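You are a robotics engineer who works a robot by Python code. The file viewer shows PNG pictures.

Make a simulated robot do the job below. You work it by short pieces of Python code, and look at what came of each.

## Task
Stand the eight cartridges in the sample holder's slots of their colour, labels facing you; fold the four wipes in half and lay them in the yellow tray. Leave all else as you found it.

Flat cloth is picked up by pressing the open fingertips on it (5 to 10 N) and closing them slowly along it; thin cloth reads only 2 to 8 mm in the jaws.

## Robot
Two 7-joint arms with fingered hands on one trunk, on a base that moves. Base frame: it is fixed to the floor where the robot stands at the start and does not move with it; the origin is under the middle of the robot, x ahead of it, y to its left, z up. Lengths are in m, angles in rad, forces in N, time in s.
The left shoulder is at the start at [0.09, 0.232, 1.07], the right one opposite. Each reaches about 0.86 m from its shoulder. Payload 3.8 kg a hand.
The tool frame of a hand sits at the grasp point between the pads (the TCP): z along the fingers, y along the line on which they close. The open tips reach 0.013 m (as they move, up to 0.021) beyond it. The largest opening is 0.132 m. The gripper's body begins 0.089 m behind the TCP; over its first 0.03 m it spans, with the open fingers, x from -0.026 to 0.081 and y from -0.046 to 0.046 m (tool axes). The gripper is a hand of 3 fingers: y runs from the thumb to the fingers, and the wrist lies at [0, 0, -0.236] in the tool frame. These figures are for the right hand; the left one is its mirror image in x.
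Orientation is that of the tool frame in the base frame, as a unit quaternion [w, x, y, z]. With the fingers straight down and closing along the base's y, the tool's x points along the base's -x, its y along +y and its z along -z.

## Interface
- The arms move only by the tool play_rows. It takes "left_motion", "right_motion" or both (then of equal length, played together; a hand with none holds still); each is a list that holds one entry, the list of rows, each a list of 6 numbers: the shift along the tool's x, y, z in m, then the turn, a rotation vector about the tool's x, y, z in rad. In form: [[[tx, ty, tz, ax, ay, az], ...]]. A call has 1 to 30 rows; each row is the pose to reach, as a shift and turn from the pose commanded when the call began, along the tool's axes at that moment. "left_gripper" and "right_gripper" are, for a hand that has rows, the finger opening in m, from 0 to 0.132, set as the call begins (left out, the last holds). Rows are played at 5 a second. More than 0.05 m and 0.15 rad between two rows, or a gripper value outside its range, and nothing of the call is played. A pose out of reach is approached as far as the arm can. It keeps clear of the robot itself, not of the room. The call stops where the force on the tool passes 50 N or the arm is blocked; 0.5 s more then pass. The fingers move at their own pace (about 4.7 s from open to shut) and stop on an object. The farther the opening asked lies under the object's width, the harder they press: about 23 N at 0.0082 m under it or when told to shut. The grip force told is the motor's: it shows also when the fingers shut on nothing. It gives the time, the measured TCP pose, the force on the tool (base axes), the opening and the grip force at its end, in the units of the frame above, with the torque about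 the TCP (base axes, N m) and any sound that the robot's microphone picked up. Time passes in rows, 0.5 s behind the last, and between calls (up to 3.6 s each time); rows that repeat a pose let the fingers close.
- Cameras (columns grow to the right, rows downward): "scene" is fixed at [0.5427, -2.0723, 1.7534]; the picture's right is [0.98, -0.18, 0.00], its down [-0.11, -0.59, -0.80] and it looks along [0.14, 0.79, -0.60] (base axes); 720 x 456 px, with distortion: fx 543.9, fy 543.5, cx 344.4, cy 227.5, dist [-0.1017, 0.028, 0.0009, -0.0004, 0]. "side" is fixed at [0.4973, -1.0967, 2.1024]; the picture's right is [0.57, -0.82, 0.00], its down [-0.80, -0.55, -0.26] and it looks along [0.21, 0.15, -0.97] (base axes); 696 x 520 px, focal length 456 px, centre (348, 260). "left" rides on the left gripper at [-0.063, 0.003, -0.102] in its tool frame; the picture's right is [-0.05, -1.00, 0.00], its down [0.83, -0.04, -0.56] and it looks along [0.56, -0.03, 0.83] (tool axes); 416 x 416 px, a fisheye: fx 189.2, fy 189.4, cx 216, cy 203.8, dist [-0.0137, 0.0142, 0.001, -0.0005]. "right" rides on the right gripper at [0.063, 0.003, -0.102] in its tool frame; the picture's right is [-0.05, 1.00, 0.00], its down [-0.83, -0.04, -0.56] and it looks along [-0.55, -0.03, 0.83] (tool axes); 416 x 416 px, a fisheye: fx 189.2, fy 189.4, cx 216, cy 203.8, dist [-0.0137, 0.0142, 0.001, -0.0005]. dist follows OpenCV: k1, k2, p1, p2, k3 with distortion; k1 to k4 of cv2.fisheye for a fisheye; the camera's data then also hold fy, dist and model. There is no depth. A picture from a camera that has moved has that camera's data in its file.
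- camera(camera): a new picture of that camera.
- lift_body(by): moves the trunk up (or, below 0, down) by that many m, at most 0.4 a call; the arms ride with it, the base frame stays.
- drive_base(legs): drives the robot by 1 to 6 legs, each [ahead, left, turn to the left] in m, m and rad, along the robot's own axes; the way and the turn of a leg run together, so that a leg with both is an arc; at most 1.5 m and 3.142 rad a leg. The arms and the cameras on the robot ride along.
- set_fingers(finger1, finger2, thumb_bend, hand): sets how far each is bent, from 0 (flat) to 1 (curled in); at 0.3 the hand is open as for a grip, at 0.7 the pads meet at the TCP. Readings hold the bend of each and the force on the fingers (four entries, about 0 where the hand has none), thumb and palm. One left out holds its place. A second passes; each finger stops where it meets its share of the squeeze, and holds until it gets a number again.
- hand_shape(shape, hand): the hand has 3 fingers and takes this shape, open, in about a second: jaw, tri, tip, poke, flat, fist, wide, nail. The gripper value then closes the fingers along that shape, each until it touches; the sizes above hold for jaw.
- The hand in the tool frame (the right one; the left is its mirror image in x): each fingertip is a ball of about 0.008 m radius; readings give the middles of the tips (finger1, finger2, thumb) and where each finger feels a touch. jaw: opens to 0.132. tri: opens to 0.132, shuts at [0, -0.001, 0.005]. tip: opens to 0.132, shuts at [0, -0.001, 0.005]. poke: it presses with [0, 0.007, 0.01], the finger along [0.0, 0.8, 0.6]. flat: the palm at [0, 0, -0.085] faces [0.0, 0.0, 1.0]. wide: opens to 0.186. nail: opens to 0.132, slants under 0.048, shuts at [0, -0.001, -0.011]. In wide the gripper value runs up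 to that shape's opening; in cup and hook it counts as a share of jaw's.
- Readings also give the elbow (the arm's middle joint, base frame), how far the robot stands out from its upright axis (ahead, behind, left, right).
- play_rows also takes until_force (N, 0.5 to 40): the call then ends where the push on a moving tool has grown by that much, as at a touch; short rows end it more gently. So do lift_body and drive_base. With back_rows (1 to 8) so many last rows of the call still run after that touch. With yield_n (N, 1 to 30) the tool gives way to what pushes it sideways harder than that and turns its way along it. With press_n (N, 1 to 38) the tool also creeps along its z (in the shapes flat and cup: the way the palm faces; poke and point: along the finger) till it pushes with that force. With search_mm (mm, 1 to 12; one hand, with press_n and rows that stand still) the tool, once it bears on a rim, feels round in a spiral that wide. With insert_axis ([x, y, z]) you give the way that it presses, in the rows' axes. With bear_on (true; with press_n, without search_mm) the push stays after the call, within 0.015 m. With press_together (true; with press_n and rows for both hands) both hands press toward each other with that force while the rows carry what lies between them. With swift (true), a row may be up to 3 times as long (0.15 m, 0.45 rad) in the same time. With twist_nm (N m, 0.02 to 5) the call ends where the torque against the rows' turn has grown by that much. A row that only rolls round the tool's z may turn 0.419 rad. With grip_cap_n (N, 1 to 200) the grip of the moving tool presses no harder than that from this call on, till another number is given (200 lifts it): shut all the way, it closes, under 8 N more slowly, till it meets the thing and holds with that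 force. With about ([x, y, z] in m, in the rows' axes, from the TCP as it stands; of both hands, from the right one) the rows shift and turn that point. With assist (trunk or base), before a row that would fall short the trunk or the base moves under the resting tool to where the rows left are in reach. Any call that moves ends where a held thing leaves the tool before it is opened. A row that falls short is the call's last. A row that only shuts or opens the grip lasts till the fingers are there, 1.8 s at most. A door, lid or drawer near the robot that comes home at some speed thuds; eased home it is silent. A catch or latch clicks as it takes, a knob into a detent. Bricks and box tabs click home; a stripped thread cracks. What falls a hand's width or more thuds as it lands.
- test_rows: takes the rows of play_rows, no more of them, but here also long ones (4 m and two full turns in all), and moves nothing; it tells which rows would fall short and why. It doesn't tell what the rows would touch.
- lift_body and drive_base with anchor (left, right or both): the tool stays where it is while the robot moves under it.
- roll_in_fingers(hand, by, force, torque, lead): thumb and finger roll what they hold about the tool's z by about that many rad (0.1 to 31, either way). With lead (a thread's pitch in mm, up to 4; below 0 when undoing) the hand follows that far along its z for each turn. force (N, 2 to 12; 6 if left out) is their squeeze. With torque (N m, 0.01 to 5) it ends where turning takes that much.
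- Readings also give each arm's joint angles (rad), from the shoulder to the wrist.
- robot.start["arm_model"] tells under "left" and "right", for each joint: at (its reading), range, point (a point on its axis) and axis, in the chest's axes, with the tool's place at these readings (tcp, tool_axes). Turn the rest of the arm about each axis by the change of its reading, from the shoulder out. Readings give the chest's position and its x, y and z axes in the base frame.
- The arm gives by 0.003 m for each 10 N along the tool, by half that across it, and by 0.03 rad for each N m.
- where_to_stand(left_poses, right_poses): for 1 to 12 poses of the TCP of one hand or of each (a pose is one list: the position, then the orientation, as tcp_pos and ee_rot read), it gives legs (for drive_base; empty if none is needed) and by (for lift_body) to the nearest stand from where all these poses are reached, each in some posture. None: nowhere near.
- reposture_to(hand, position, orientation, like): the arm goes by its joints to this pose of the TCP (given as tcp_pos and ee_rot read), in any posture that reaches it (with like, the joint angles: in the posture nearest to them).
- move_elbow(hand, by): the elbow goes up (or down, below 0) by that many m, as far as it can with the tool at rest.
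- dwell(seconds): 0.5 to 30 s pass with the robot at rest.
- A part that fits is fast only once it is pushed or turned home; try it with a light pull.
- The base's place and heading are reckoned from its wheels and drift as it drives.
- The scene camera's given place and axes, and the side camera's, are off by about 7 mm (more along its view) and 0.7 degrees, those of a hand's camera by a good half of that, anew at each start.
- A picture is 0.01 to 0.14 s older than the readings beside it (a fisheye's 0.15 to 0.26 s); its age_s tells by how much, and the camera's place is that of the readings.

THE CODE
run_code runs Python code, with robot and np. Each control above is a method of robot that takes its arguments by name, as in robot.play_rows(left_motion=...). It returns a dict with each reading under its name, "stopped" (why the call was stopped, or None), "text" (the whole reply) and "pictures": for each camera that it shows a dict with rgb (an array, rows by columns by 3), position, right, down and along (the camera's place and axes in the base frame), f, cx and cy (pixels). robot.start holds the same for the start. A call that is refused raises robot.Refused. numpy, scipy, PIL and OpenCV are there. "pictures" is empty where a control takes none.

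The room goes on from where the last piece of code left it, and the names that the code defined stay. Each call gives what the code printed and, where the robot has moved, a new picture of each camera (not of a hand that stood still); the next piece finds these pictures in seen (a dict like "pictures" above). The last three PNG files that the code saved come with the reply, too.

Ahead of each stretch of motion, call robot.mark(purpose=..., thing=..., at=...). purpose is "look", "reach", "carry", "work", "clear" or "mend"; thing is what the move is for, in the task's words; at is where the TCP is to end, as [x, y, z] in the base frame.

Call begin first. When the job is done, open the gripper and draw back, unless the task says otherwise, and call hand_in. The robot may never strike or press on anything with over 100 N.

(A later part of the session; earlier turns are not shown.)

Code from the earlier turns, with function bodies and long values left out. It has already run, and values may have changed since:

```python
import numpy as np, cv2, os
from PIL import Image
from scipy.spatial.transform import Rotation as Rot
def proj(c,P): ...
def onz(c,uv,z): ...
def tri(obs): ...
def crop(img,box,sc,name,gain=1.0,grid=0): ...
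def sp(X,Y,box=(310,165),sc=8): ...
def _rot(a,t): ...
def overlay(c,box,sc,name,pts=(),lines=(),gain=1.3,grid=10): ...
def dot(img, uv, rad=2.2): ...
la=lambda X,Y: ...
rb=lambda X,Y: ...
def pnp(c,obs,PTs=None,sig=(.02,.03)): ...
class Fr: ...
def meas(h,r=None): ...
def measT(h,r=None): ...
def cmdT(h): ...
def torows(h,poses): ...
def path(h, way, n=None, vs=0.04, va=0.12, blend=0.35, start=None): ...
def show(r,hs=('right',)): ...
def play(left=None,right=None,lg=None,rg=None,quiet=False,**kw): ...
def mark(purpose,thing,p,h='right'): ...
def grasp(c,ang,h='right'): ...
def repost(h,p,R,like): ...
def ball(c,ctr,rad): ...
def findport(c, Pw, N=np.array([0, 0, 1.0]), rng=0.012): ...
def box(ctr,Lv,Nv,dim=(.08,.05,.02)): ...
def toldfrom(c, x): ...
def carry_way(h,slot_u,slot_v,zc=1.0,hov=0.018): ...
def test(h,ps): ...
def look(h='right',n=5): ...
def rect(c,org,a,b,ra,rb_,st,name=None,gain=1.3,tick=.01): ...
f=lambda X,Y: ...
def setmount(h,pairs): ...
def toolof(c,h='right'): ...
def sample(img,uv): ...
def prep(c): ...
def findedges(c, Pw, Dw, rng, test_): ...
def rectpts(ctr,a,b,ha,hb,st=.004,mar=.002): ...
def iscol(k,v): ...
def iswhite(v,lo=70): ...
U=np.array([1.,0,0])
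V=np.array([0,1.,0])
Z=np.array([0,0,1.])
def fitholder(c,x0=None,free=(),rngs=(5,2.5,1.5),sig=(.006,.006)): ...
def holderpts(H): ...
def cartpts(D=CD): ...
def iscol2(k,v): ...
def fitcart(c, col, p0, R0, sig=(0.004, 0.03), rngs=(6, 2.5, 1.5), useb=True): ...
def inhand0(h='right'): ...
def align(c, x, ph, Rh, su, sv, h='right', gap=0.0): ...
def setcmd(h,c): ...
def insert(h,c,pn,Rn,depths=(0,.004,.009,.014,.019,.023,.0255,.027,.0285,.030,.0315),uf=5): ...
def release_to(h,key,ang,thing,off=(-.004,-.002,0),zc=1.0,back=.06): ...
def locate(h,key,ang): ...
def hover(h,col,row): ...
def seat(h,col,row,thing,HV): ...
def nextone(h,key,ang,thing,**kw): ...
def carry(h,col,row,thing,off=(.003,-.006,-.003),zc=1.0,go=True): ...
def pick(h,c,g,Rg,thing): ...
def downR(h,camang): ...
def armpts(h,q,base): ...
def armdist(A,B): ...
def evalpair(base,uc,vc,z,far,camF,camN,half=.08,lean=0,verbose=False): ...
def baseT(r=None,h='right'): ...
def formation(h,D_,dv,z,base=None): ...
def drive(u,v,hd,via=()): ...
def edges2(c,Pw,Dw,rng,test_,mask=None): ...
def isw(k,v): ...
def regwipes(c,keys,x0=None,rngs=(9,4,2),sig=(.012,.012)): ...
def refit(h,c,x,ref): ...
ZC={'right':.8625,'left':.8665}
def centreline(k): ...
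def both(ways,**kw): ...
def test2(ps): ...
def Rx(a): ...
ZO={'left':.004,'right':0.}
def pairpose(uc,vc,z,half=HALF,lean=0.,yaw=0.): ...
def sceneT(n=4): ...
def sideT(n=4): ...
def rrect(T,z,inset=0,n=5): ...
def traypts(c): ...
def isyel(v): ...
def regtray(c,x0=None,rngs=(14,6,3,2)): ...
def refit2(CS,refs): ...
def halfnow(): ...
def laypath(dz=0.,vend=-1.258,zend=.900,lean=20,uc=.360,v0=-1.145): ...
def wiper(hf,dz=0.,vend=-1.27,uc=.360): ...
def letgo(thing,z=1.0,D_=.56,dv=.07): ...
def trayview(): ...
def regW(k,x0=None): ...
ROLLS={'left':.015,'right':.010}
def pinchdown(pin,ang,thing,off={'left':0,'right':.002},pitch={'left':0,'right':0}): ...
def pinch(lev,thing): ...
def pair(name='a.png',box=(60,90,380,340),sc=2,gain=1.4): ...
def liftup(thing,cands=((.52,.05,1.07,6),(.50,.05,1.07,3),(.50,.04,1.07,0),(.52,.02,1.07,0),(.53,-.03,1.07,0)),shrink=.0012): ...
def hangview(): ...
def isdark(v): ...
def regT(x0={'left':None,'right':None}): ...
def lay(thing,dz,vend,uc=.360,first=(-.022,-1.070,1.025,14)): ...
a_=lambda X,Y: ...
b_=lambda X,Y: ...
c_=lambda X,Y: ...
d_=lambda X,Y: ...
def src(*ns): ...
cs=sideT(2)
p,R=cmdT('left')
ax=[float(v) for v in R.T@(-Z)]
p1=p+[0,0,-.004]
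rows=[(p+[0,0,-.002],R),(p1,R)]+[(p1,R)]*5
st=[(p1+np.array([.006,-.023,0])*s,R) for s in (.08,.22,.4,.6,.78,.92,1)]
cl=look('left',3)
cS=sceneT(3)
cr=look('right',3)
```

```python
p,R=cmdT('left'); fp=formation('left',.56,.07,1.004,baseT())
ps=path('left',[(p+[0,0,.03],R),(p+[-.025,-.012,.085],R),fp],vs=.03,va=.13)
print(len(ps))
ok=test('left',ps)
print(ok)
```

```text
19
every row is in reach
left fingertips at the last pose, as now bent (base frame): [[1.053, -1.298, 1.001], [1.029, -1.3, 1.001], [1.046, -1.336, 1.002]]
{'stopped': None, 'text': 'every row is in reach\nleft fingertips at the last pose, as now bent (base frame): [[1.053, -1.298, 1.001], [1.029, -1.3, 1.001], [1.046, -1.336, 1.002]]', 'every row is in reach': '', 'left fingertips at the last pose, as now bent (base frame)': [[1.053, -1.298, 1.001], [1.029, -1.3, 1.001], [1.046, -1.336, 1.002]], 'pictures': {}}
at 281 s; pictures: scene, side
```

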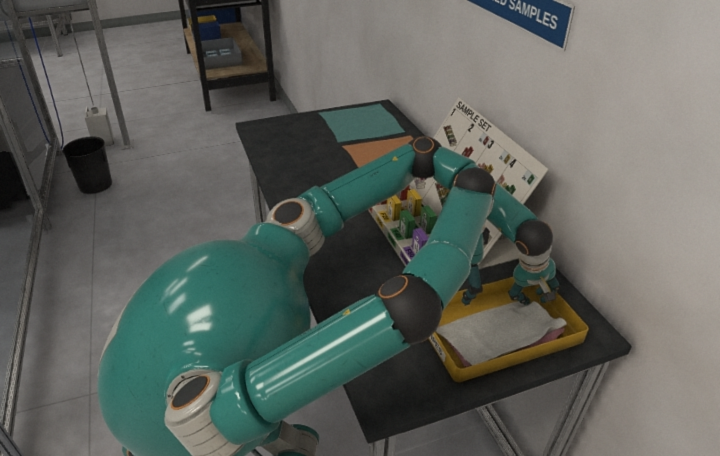

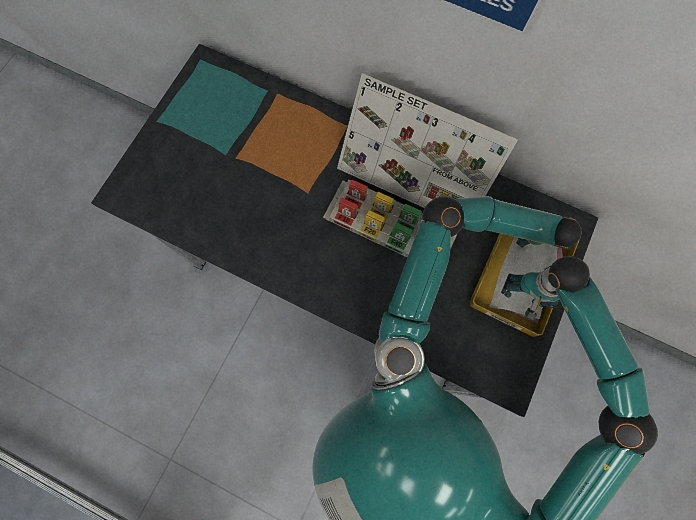

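```python
mark('clear','white wipe',fp[0],'left')
r=play(left=ps)
trayview()
cS=sceneT(2); crop(cS['rgb'],(430,265,600,385),6,'b.png',1.5)
```

```text
t 285.0 stopped None
left tcp [ 0.4124 -1.2025  1.0033] err [ 0.      0.0001 -0.0007] [-0.004  0.    -0.001] F [-0.2 -0.4 -0.1] M [ 0.07 -0.03  0.01] gap 0.0178 grip 0.1
   q [2.447, 1.215, -1.663, 1.34, -1.164, 1.682, -0.422] elbow [ 0.27 -0.94  1.19] ff [0.1, 0.0, 0.0, 0.1, 0.0, 0.0] tips [[-0.0124, 0.0166, 0.0054], [0.0129, 0.0172, 0.0046], [0.0, -0.0189, 0.0042]]
   ["left joints allow a turn about the tool's z of: [2.618, -3.491]"]
at 285 s; pictures: scene, left, side, c.png, b.png
```

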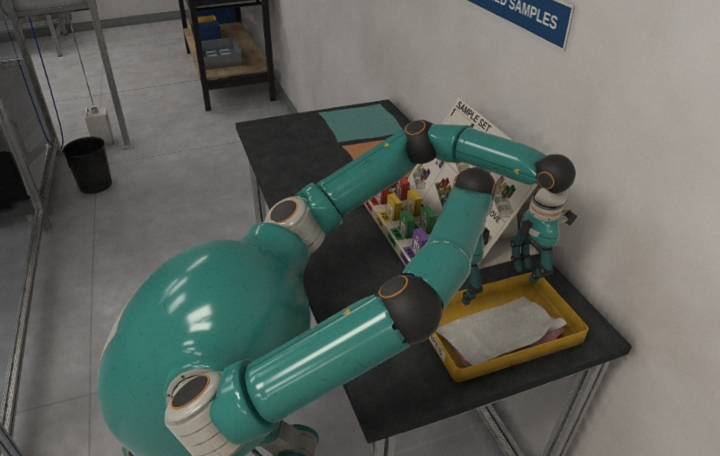

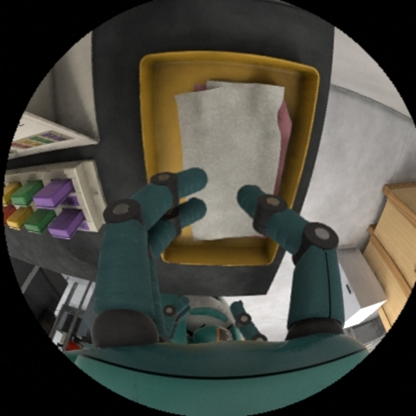

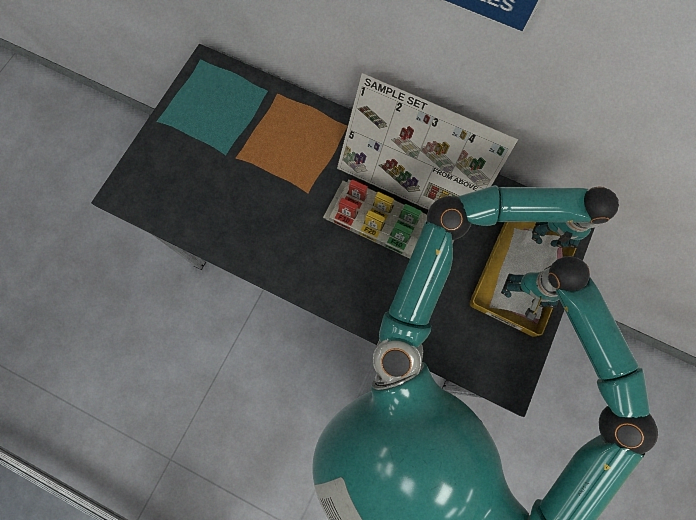

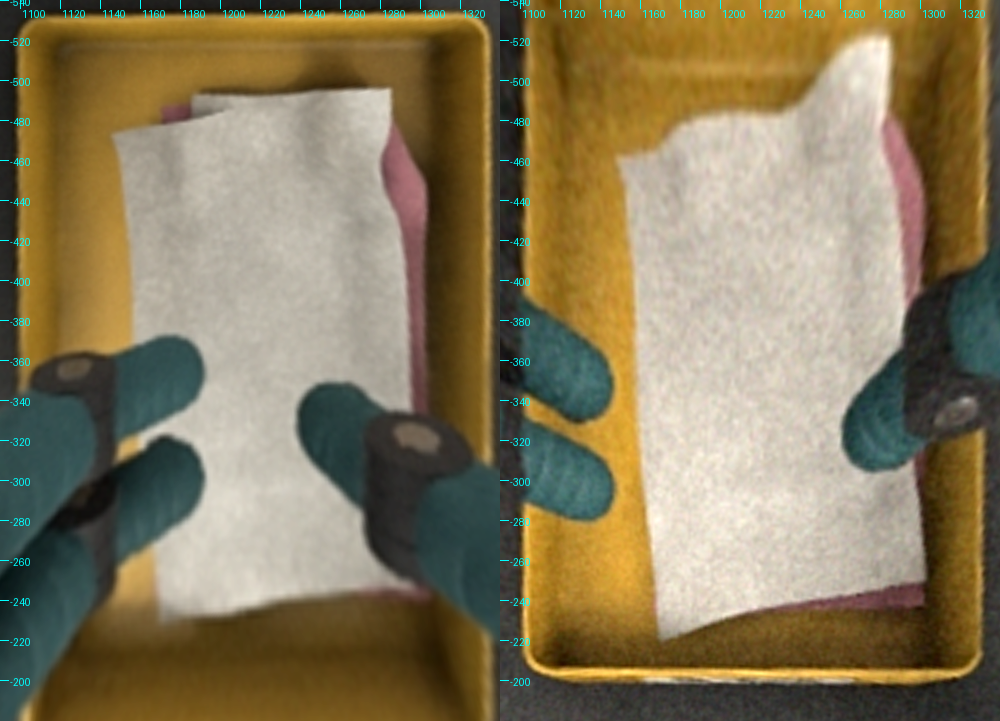

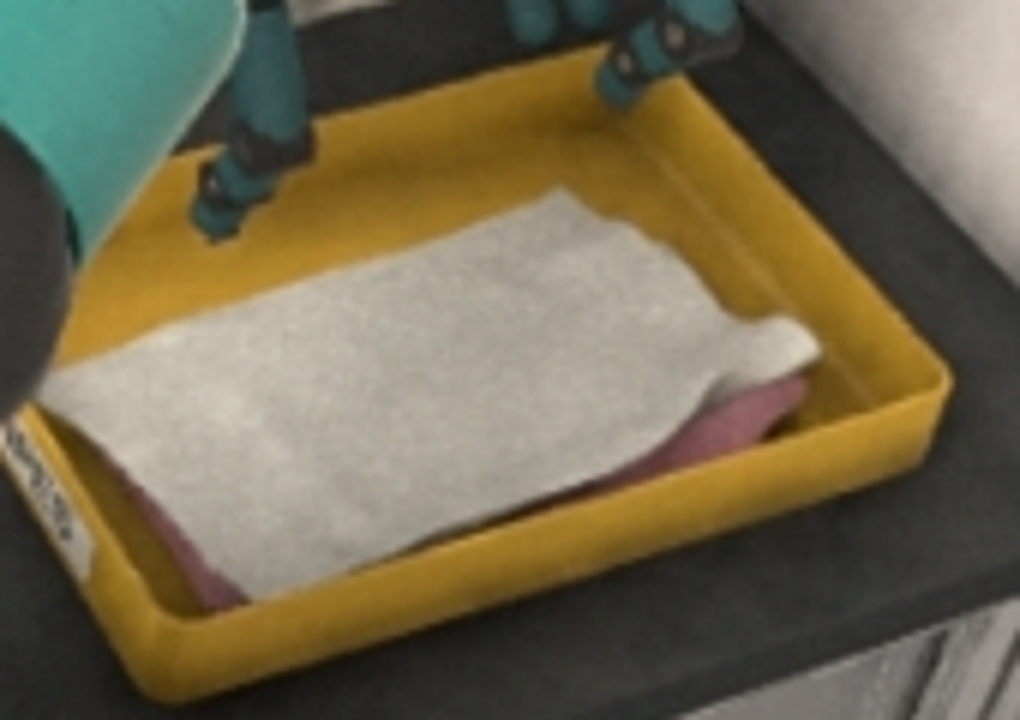

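```python
cl=look('left',4); cS=sceneT(4); cr=look('right',4); cs=sideT(4)
crop(cl['rgb'],(165,65,305,165),7,'a.png',1.5,grid=10)
crop(cS['rgb'],(505,285,585,355),12,'b.png',1.5,grid=10)
crop(cr['rgb'],(155,215,265,290),9,'c.png',1.5,grid=10)
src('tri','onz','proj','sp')
print(cl['position'],cr['position'],cS['position'])
```

```text
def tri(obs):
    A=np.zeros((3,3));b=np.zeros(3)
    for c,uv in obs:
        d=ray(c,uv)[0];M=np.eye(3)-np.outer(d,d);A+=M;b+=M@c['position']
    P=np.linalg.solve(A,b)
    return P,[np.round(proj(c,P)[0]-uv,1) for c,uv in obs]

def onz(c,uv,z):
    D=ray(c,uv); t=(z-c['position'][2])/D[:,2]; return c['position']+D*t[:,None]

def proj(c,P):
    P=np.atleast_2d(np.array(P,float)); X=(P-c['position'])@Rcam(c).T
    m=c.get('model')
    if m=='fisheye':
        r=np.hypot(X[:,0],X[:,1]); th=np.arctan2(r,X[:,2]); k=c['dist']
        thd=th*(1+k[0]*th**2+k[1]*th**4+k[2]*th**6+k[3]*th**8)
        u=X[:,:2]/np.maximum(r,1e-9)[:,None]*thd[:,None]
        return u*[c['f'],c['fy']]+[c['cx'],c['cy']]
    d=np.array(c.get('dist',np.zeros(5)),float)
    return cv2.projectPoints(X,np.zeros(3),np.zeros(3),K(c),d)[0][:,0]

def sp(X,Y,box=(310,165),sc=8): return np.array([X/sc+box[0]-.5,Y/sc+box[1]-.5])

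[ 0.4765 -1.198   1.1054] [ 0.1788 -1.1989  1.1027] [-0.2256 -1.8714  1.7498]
at 285 s; pictures: a.png, b.png, c.png
```

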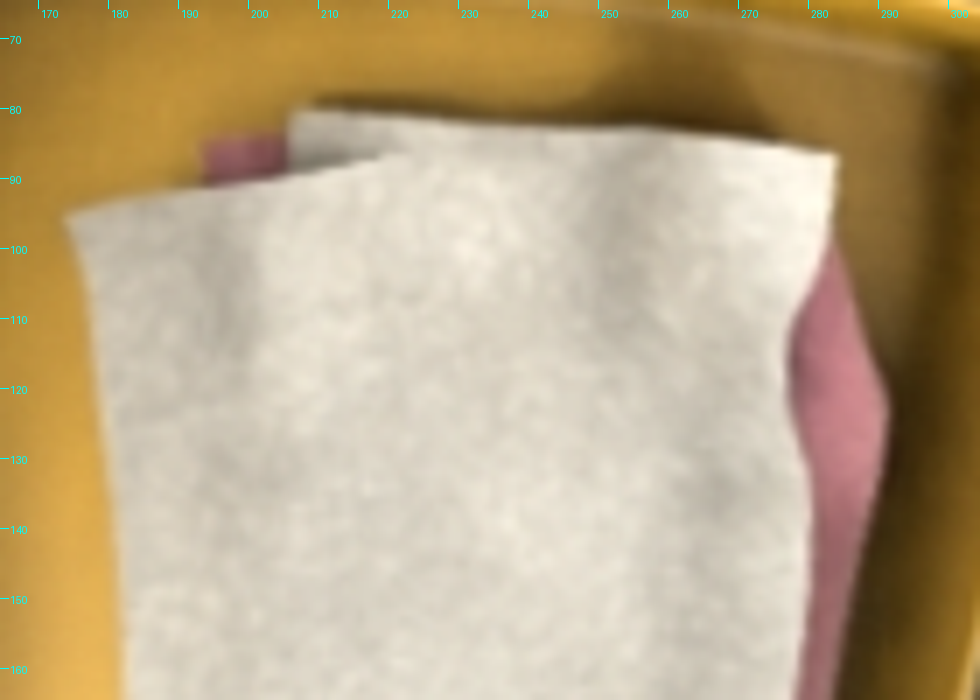

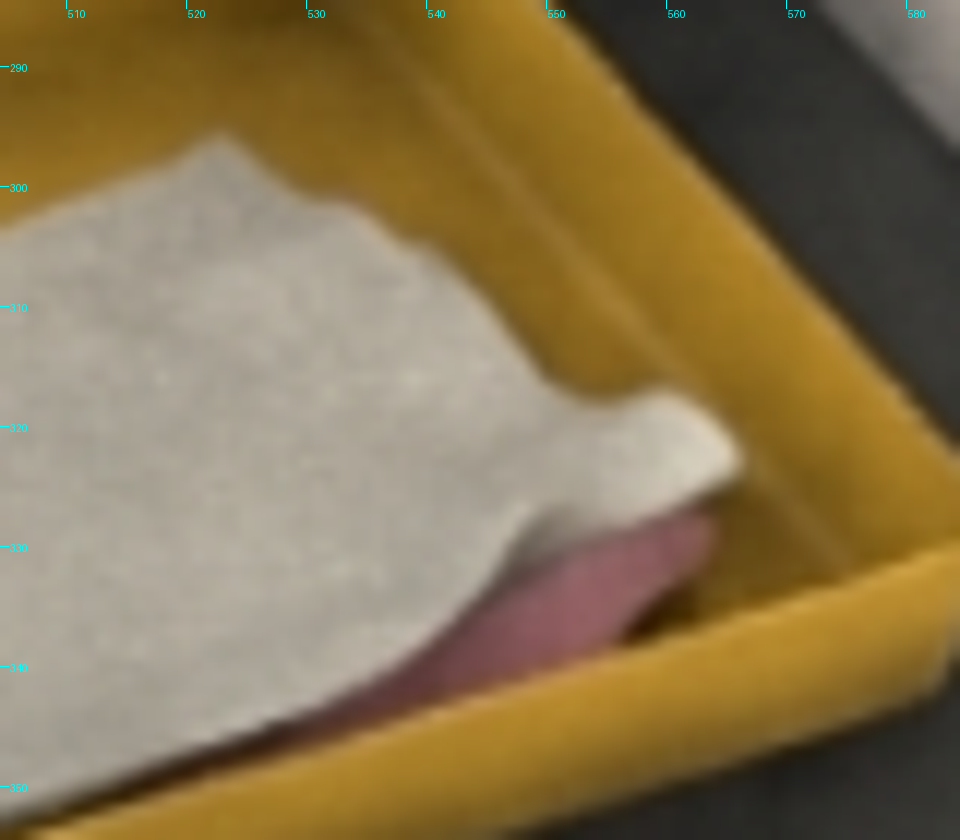

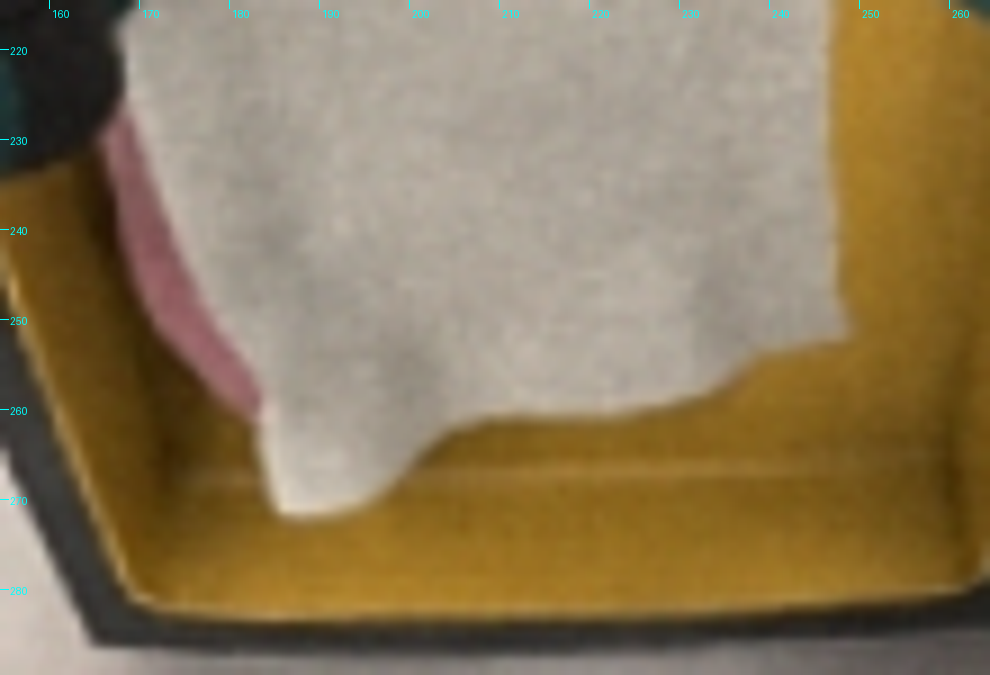

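```python
L=lambda X,Y: sp(X,Y,(165,65),7); S_=lambda X,Y: sp(X,Y,(505,285),12); R_=lambda X,Y: sp(X,Y,(155,215),9)
print('top corner',tri([(cl,L(66,216)),(cr,R_(853,340))]),tri([(cl,L(66,216)),(cS,S_(222,130))]))
print('fold end',tri([(cl,L(838,155)),(cr,R_(278,516))]),tri([(cl,L(838,155)),(cS,S_(745,462))]))
# far edge: match by epipolar search
eL=np.array([L(*q) for q in [(66,216),(130,200),(200,188),(290,176),(390,155),(470,135),(560,128),(640,127),(720,136),(780,146),(838,155)]])
eR=np.array([R_(*q) for q in [(853,340),(800,348),(760,355),(730,380),(690,400),(620,414),(540,415),(470,420),(430,448),(390,492),(340,517),(278,516)]])
def dense(e,n=300):
    s=np.r_[0,np.cumsum(np.linalg.norm(np.diff(e,axis=0),axis=1))]; t=np.linspace(0,s[-1],n); return np.c_[np.interp(t,s,e[:,0]),np.interp(t,s,e[:,1])]
dR=dense(eR); PP_=[]
for q in dense(eL,22):
    res=[(np.abs(np.array(tri([(cl,q),(cr,w)])[1])).sum(),i) for i,w in enumerate(dR[::3])]
    i=min(res)[1]; P=tri([(cl,q),(cr,dR[::3][i])])[0]; PP_.append(P); print(P.round(4),round(min(res)[0],1))
PP_=np.array(PP_); print('len',np.linalg.norm(np.diff(PP_[::2],axis=0),axis=1).sum())
print('lower corner',onz(cl,L(293,108),.858),'pink',onz(cl,L(203,143),.853))
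```

```text
top corner (array([ 0.4729, -1.1449,  0.8478]), [array([ 0.8, -0. ]), array([0.5, 0. ])]) (array([ 0.4744, -1.1466,  0.851 ]), [array([ 1.6, -1.1]), array([-1. , -0.5])])
fold end (array([ 0.4945, -1.2781,  0.8769]), [array([-0.2, -0. ]), array([-0.1,  0. ])]) (array([ 0.4948, -1.2781,  0.8787]), [array([ 0.3, -0.3]), array([-0.3,  0. ])])
[ 0.4729 -1.1449  0.8478] 1.3
[ 0.4744 -1.1502  0.8466] 0.3
[ 0.476  -1.1572  0.8462] 0.2
[ 0.4772 -1.1642  0.8462] 0.1
[ 0.4783 -1.1716  0.8503] 0.0
[ 0.4793 -1.179   0.8548] 0.3
[ 0.4804 -1.1856  0.8569] 0.3
[ 0.482  -1.1916  0.8567] 0.2
[ 0.4837 -1.1983  0.8567] 0.3
[ 0.4856 -1.2044  0.8553] 0.2
[ 0.4879 -1.2112  0.8532] 0.3
[ 0.4902 -1.2174  0.8512] 0.0
[ 0.4915 -1.2245  0.8505] 0.3
[ 0.4928 -1.2309  0.8498] 0.2
[ 0.4938 -1.2375  0.8518] 0.0
[ 0.4945 -1.2434  0.8566] 0.0
[ 0.4946 -1.2488  0.8645] 0.3
[ 0.4943 -1.2538  0.8708] 0.0
[ 0.4943 -1.2591  0.8741] 0.5
[ 0.4941 -1.2651  0.8772] 0.0
[ 0.4942 -1.2713  0.8771] 0.5
[ 0.4945 -1.2775  0.877 ] 1.2
len 0.1417616140742486
lower corner [[ 0.4933 -1.1861  0.858 ]] pink [[ 0.4866 -1.1699  0.853 ]]
at 285 s; pictures: none, as the robot has not moved
```

```python
from scipy.optimize import least_squares
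print(ZC,ZO,ROLLS)
def tipsL(w): return np.array([[-.0124,w/2+.0066,.0054],[.0129,w/2+.0072,.0046],[0,-w/2-.0089,.0042]])
def cornerpose(A,T,w,up=.0095,dT=0.):
    # outer finger at A, thumb toward T (same height + dT), inner finger 'up' higher
    tp=tipsL(w); R0=downR('left',-90)
    def f(x):
        R=Rot.from_rotvec(x).as_matrix()@R0; P=tp@R.T; io=np.argmax(P[:2,1]); a=P[io]; b=P[1-io]; t=P[2]
        d=(t-a)[:2]; e=(np.array(T)-np.array(A))[:2]
        return [d[0]*e[1]-d[1]*e[0],(t[2]-a[2]-dT)*.05,(b[2]-a[2]-up)*.05]
    x=least_squares(f,np.zeros(3),xtol=1e-12,ftol=1e-14,gtol=1e-14).x; R=Rot.from_rotvec(x).as_matrix()@R0; P=tp@R.T; io=np.argmax(P[:2,1])
    p=np.array(A)-P[io]; return p,R,P+p,io
pc,Rc,Pc,io=cornerpose([.470,-1.152,.863],[.424,-1.159,.863],.03)
print(pc,Rc,Pc,io)
print('wrist',pc+Rc@[0,0,-.236],'cam',pc+Rc@[-.063,.003,-.102])
ps=path('left',[(pc+[0,-.012,.07],Rc),(pc+[0,0,.022],Rc)],vs=.03,va=.13); print(len(ps))
t=test('left',ps+[(pc+[0,0,-.006],Rc)])
# edge of the top layer and finger joints as seen now
Ledge=np.array([L(*q) for q in [(66,216),(85,255),(95,320),(105,420),(118,520),(125,620),(127,695)]]); print(onz(cl,Ledge,.852).round(4))
```

```text
{'right': 0.8625, 'left': 0.8665} {'left': 0.004, 'right': 0.0} {'left': 0.015, 'right': 0.01}
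[ 0.446  -1.1597  0.8697] [[ 0.1351  0.9882  0.0722]
 [ 0.9034 -0.0929 -0.4187]
 [-0.407   0.1217 -0.9053]] [[ 0.466  -1.1751  0.8725]
 [ 0.47   -1.152   0.863 ]
 [ 0.4227 -1.1592  0.863 ]] 1
wrist [ 0.429  -1.0609  1.0834] cam [ 0.4331 -1.1742  0.9881]
17
every row is in reach
left fingertips at the last pose, as now bent (base frame): [[1.089, -1.282, 0.868], [1.09, -1.26, 0.859], [1.053, -1.272, 0.859]]
[[ 0.4729 -1.1447  0.852 ]
 [ 0.4652 -1.1484  0.852 ]
 [ 0.4525 -1.1504  0.852 ]
 [ 0.4327 -1.1523  0.852 ]
 [ 0.4125 -1.1547  0.852 ]
 [ 0.3915 -1.1558  0.852 ]
 [ 0.3751 -1.1559  0.852 ]]
at 285 s; pictures: scene, side
```

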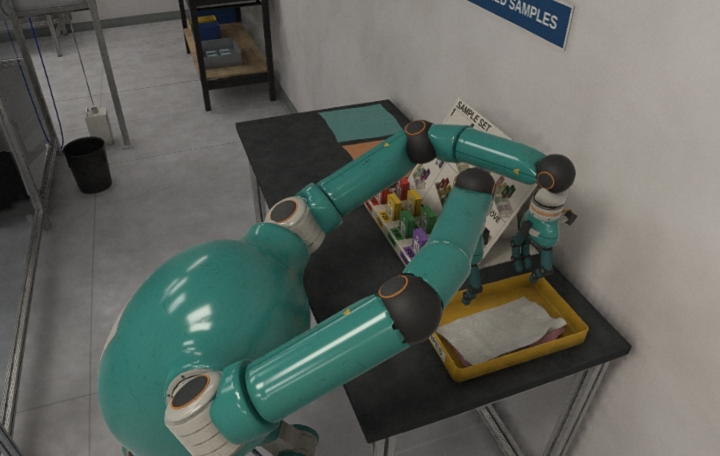

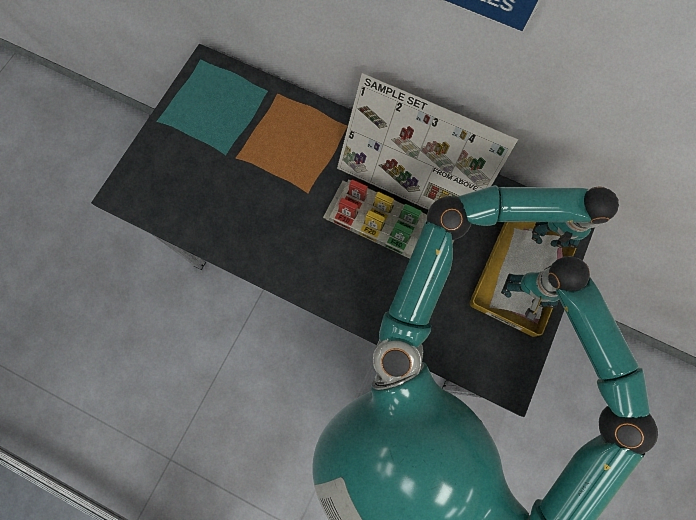

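```python
pc,Rc,Pc,io=cornerpose([.469,-1.1525,.8655],[.422,-1.160,.8655],.03)
ps=path('left',[(pc+[0,-.012,.065],Rc),(pc+[0,0,.012],Rc)],vs=.03,va=.13)
mark('mend','white wipe',pc,'left')
r=play(left=ps,lg=.03)
cl=look('left',3); p,R=measT('left'); tp=np.array(r['left_fingertips'])@R.T+p; print(tp)
def marks(c,P,box,sc,name,gain=1.4,cols=None):
    from PIL import ImageDraw
    crop(c['rgb'],box,sc,name,gain,grid=10); I=Image.open(name); d=ImageDraw.Draw(I)
    for i,q in enumerate(proj(c,P)):
        X=(q[0]-box[0]+.5)*sc;Y=(q[1]-box[1]+.5)*sc; col=(cols[i] if cols else (255,0,0)); d.line([(X-6,Y),(X+6,Y)],fill=col); d.line([(X,Y-6),(X,Y+6)],fill=col)
    I.save(name)
G=tp.copy(); G[:,2]=.8565
marks(cl,np.r_[tp,G],(160,120,320,250),6,'a.png',cols=[(255,0,0)]*3+[(0,0,255)]*3)
```

```text
t 288.9 stopped None
left tcp [ 0.4458 -1.1613  0.8831] err [ 0.0007 -0.001  -0.0011] [-0.004 -0.003 -0.001] F [-0.  -0.1  0.2] M [ 0.03 -0.    0.01] gap 0.0299 grip 0.1
   q [2.059, 1.59, -1.573, 1.667, -1.162, 1.03, -2.29] elbow [ 0.25 -0.82  1.13] ff [0.0, 0.1, 0.0, 0.0, 0.0, 0.0] tips [[-0.0119, 0.023, 0.0051], [0.0124, 0.0224, 0.0045], [0.0004, -0.024, 0.0037]]
   ["left joints allow a turn about the tool's z of: [0.698, -5.585]"]
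[[ 0.4673 -1.1762  0.8863]
 [ 0.4699 -1.154   0.8768]
 [ 0.4224 -1.1604  0.8766]]
at 289 s; pictures: scene, left, side, a.png
```

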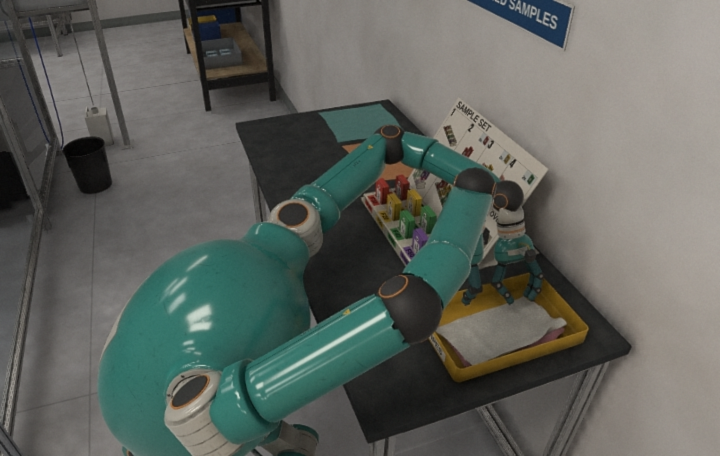

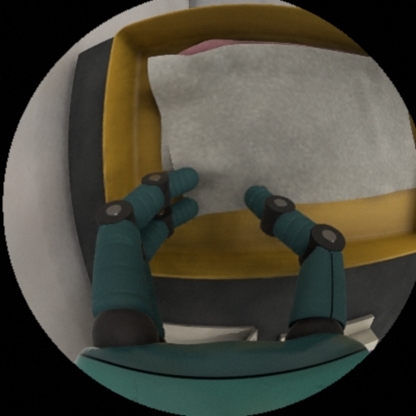

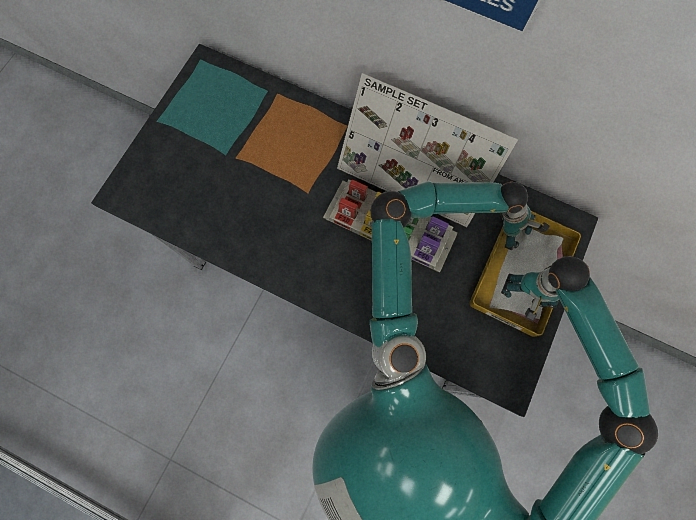

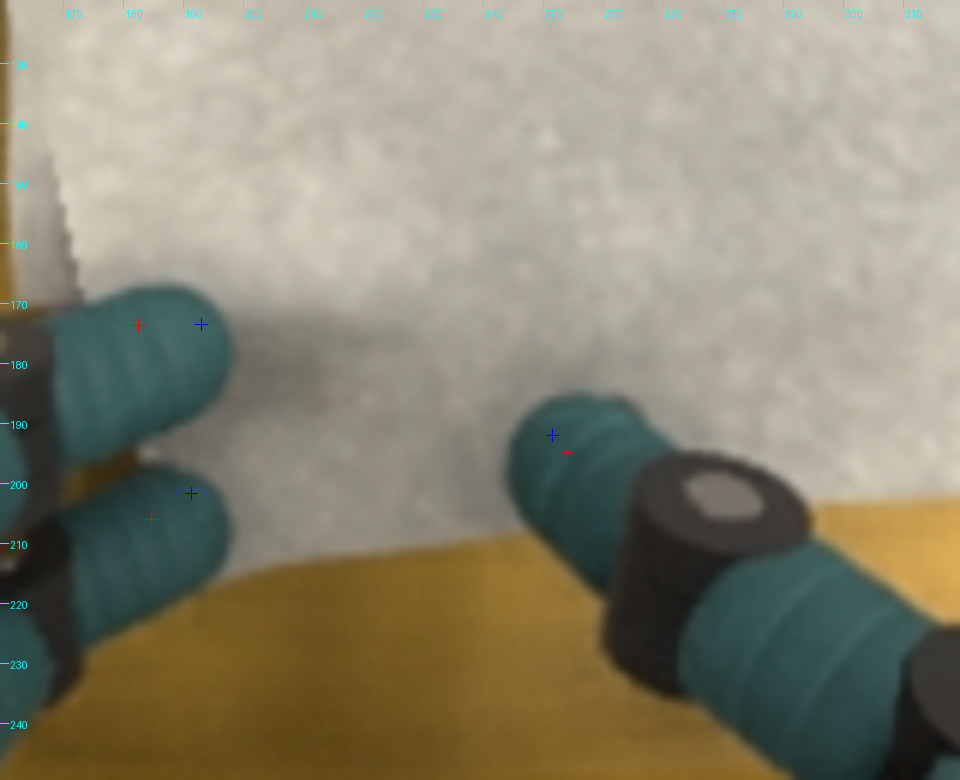

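```python
p,R=cmdT('left'); ax=[float(v) for v in R.T@(-Z)]
p1=p+[.002,.003,-.0105]
r=play(left=[(p+[.001,.0015,-.003],R),(p+[.002,.003,-.008],R),(p1,R)],quiet=True)
r=play(left=[(p1,R)]*6,press_n=5,insert_axis=ax)
print({k:v for k,v in r.items() if 'touch' in k or 'finger' in k})
cl=look('left',1); crop(cl['rgb'],(150,110,320,250),6,'a.png',1.4,grid=10)
```

```text
t 291.3 stopped None
left tcp [ 0.4469 -1.1584  0.8732] err [0. 0. 0.] [0. 0. 0.] F [-0.4  0.2  4.7] M [0.07 0.04 0.04] gap 0.0288 grip 0.0
   q [2.033, 1.59, -1.573, 1.663, -1.161, 1.011, -2.304] elbow [ 0.25 -0.82  1.13] ff [0.0, 0.0, 0.0, 0.1, 4.6, 0.0] tips [[-0.0119, 0.023, 0.0051], [0.0124, 0.0224, 0.0045], [-0.0006, -0.0234, 0.0036]]
   ["left joints allow a turn about the tool's z of: [0.698, -5.411]"]
{'left_finger_gap': 0.0288, 'left_finger forces': [0.0, 0.0, 0.0, 0.1, 4.6, 0.0], 'left_fingertips': [[-0.0119, 0.023, 0.0051], [0.0124, 0.0224, 0.0045], [-0.0006, -0.0234, 0.0036]], 'left_touch': [None, None, [0.0052, -0.0261, 0.0132]], 'right_finger_gap': 0.0508, 'right_finger forces': [0.0, 0.0, 0.0, 0.0, 0.0, 0.0], 'right_fingertips': [[0.012, 0.0328, 0.0051], [-0.012, 0.0332, 0.0045], [-0.0001, -0.0344, 0.0044]]}
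at 291 s; pictures: scene, left, side, a.png
```

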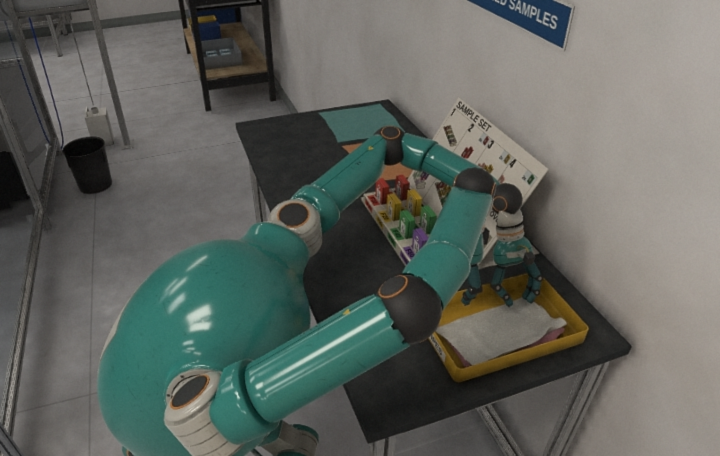

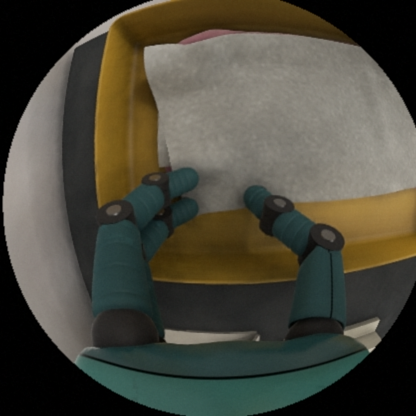

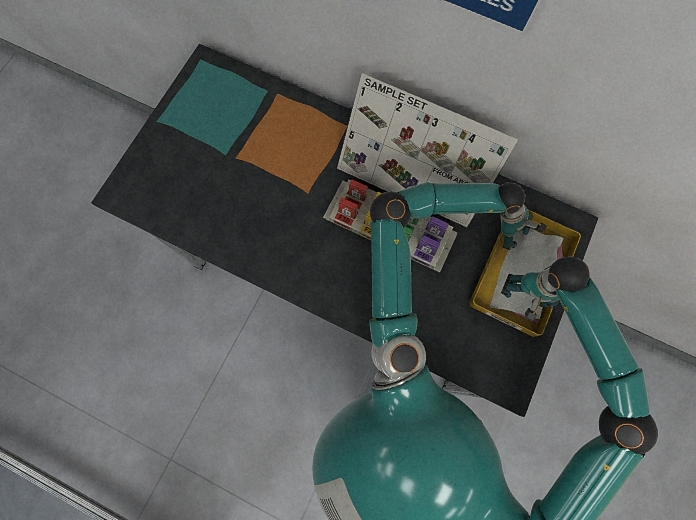

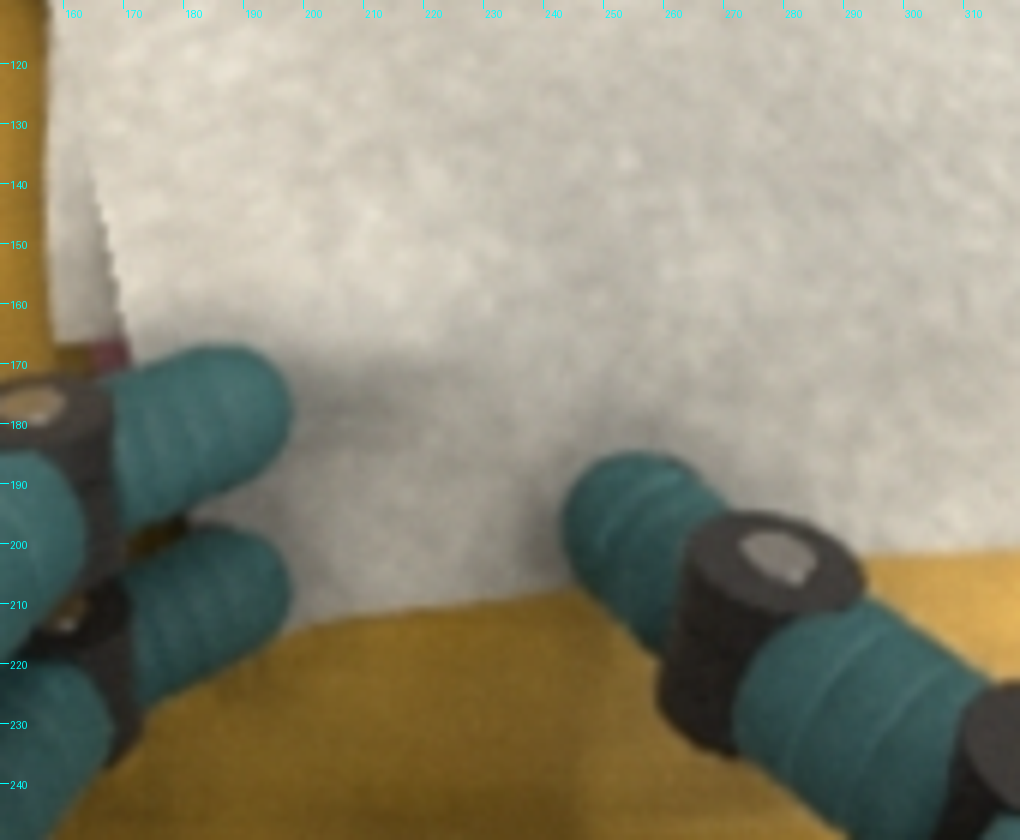

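```python
def Ry(a): return Rot.from_euler('y',a).as_matrix()
p,R=cmdT('left'); th=np.array([-.0006,-.0234,.0036]); T0=p+R@th
rows=[]
for a in (.01,.02,.03,.03,.03):
    Rn=Ry(a)@R; rows.append((T0-Rn@th,Rn))
r=play(left=rows,press_n=5,insert_axis=[float(v) for v in R.T@(-Z)])
print(r['left_touch'])
```

```text
t 292.5 stopped None
left tcp [ 0.4487 -1.1582  0.8721] err [0. 0. 0.] [0. 0. 0.] F [ 0.7 -0.8  4.5] M [ 0.1  -0.13  0.08] gap 0.031 grip 0.0
   q [2.028, 1.578, -1.569, 1.634, -1.133, 1.03, -2.32] elbow [ 0.25 -0.83  1.12] ff [0.0, 2.4, 0.1, 0.0, 1.9, 0.0] tips [[-0.0119, 0.023, 0.0051], [0.0124, 0.0224, 0.0045], [-0.0004, -0.0241, 0.005]]
   ["left joints allow a turn about the tool's z of: [0.698, -5.411]"]
[None, [0.0152, 0.0212, 0.0142], [0.0046, -0.0268, 0.0147]]
at 293 s; pictures: scene, side
```

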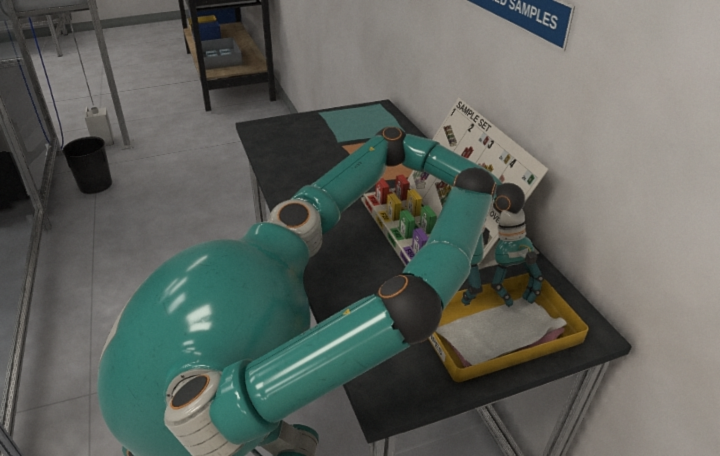

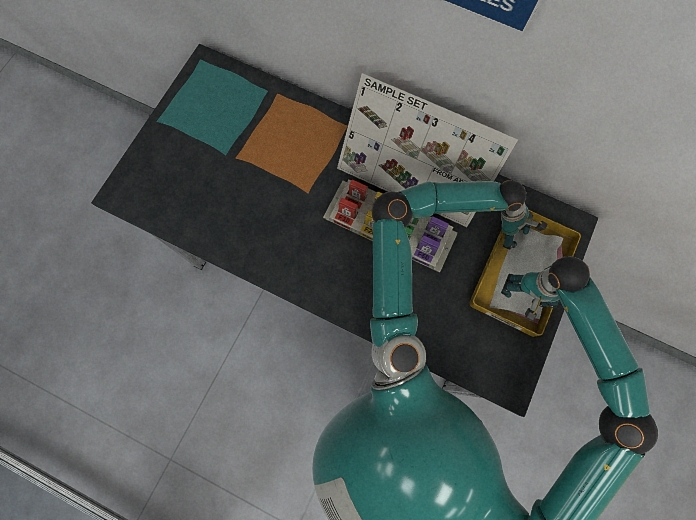

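```python
p,R=cmdT('left'); C0=p+R@np.array([.006,0,.005])
rows=[]
for a in (.004,.012,.022,.033,.042,.045):
    Rn=Ry(-a)@R; rows.append((C0-Rn@np.array([.006,0,.005]),Rn))
r=play(left=rows,lg=.010,press_n=5,insert_axis=[float(v) for v in R.T@(-Z)])
print(r['left_touch'])
cl=look('left',1); crop(cl['rgb'],(140,90,320,250),5.5,'a.png',1.4,grid=10)
```

```text
t 294.2 stopped None
left tcp [ 0.4469 -1.1571  0.8718] err [0. 0. 0.] [0. 0. 0.] F [-1.5  1.3  5.2] M [ 0.1  -0.09  0.08] gap 0.0095 grip 0.0
   q [2.028, 1.597, -1.571, 1.679, -1.182, 0.998, -2.292] elbow [ 0.25 -0.82  1.13] ff [0.0, 5.0, 0.0, 0.0, 0.4, 0.1] tips [[-0.0117, 0.0122, 0.0052], [0.0116, 0.0084, 0.0039], [0.0001, -0.0129, 0.0042]]
   ["left joints allow a turn about the tool's z of: [0.698, -5.585]"]
[None, [0.016, 0.0074, 0.0134], [0.0051, -0.0148, 0.0141]]
at 294 s; pictures: scene, left, side, a.png
```

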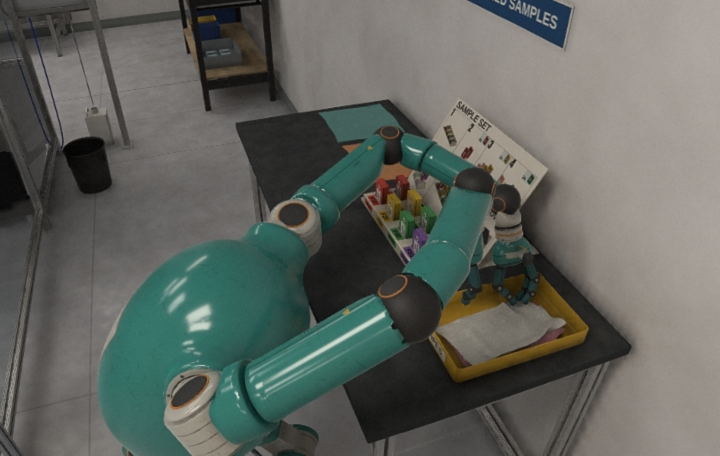

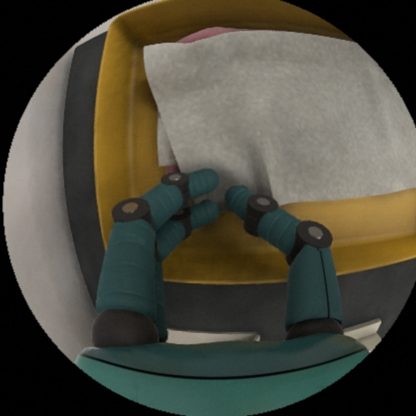

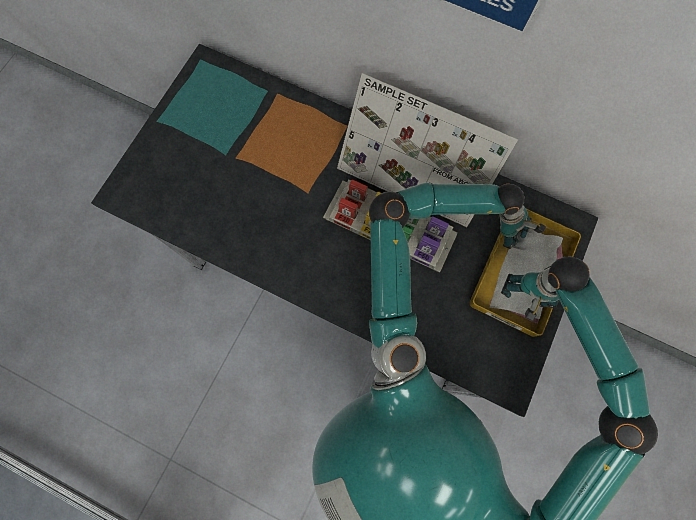

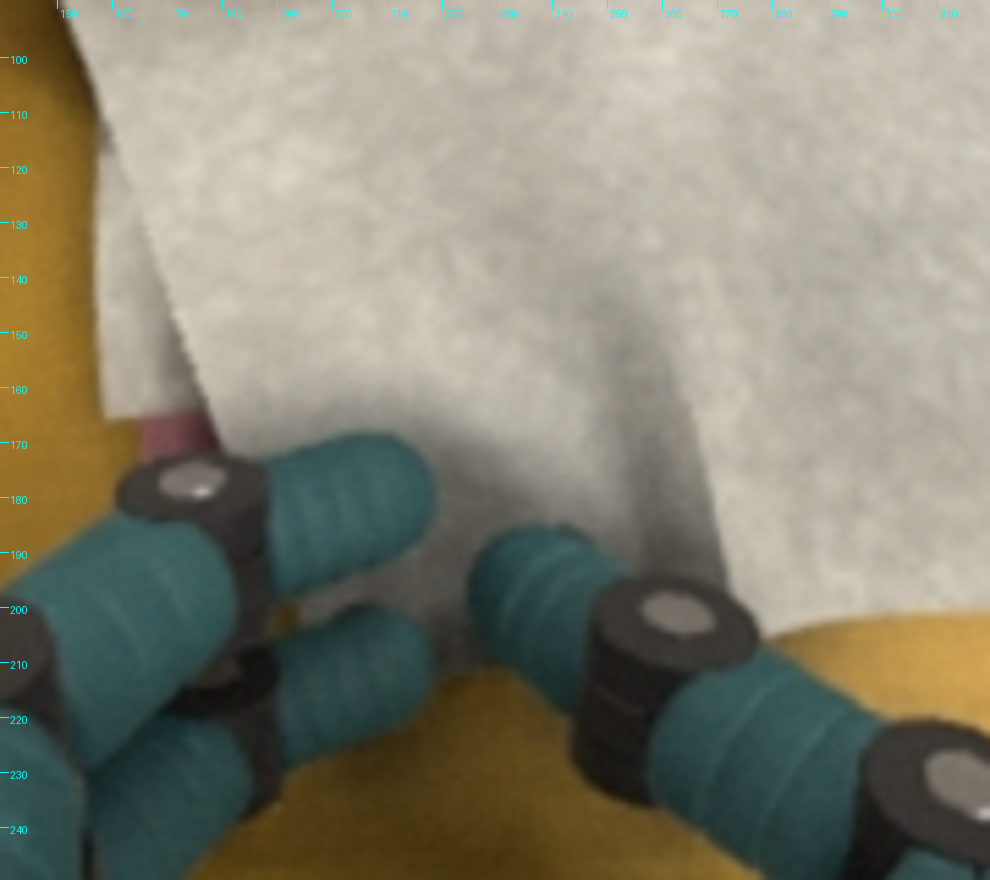

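```python
p,R=cmdT('left'); off=np.array([.006,0,.005]); C0=p+R@off
print('pitch now',R[2,1])
a1=R[2,1]-.058
rows=[]
for s,dz in ((.35,.0002),(.65,.0004),(.85,.0003),(1,.0002),(1,.0001),(1,0),(1,0),(1,0),(1,0),(1,0),(1,0)):
    Rn=Ry(a1*s)@R; rows.append((C0-Rn@off+[0,-.0005*s,dz],Rn))
r=play(left=rows,lg=.054,press_n=6,insert_axis=[float(v) for v in R.T@(-Z)])
print(r['left_touch'],measT('left')[1][2])
cl=look('left',1); crop(cl['rgb'],(130,90,330,250),5,'a.png',1.4,grid=10)
```

```text
pitch now 0.13811130202615676
t 296.9 stopped None
left tcp [ 0.4475 -1.1581  0.8725] err [0. 0. 0.] [0. 0. 0.] F [-2.7  2.1  8.2] M [ 0.15 -0.33  0.15] gap 0.0528 grip 0.1
   q [2.018, 1.564, -1.557, 1.6, -1.1, 1.059, -2.34] elbow [ 0.25 -0.83  1.12] ff [0.1, 8.2, 0.0, 0.0, 0.0, 0.1] tips [[-0.0126, 0.0339, 0.0054], [0.0118, 0.0327, 0.0052], [0.0, -0.0351, 0.0042]]
   ["left joints allow a turn about the tool's z of: [0.698, -5.585]"]
[None, [0.0157, 0.0328, 0.0142], None] [-0.4166  0.0668 -0.9066]
at 297 s; pictures: scene, left, side, a.png
```

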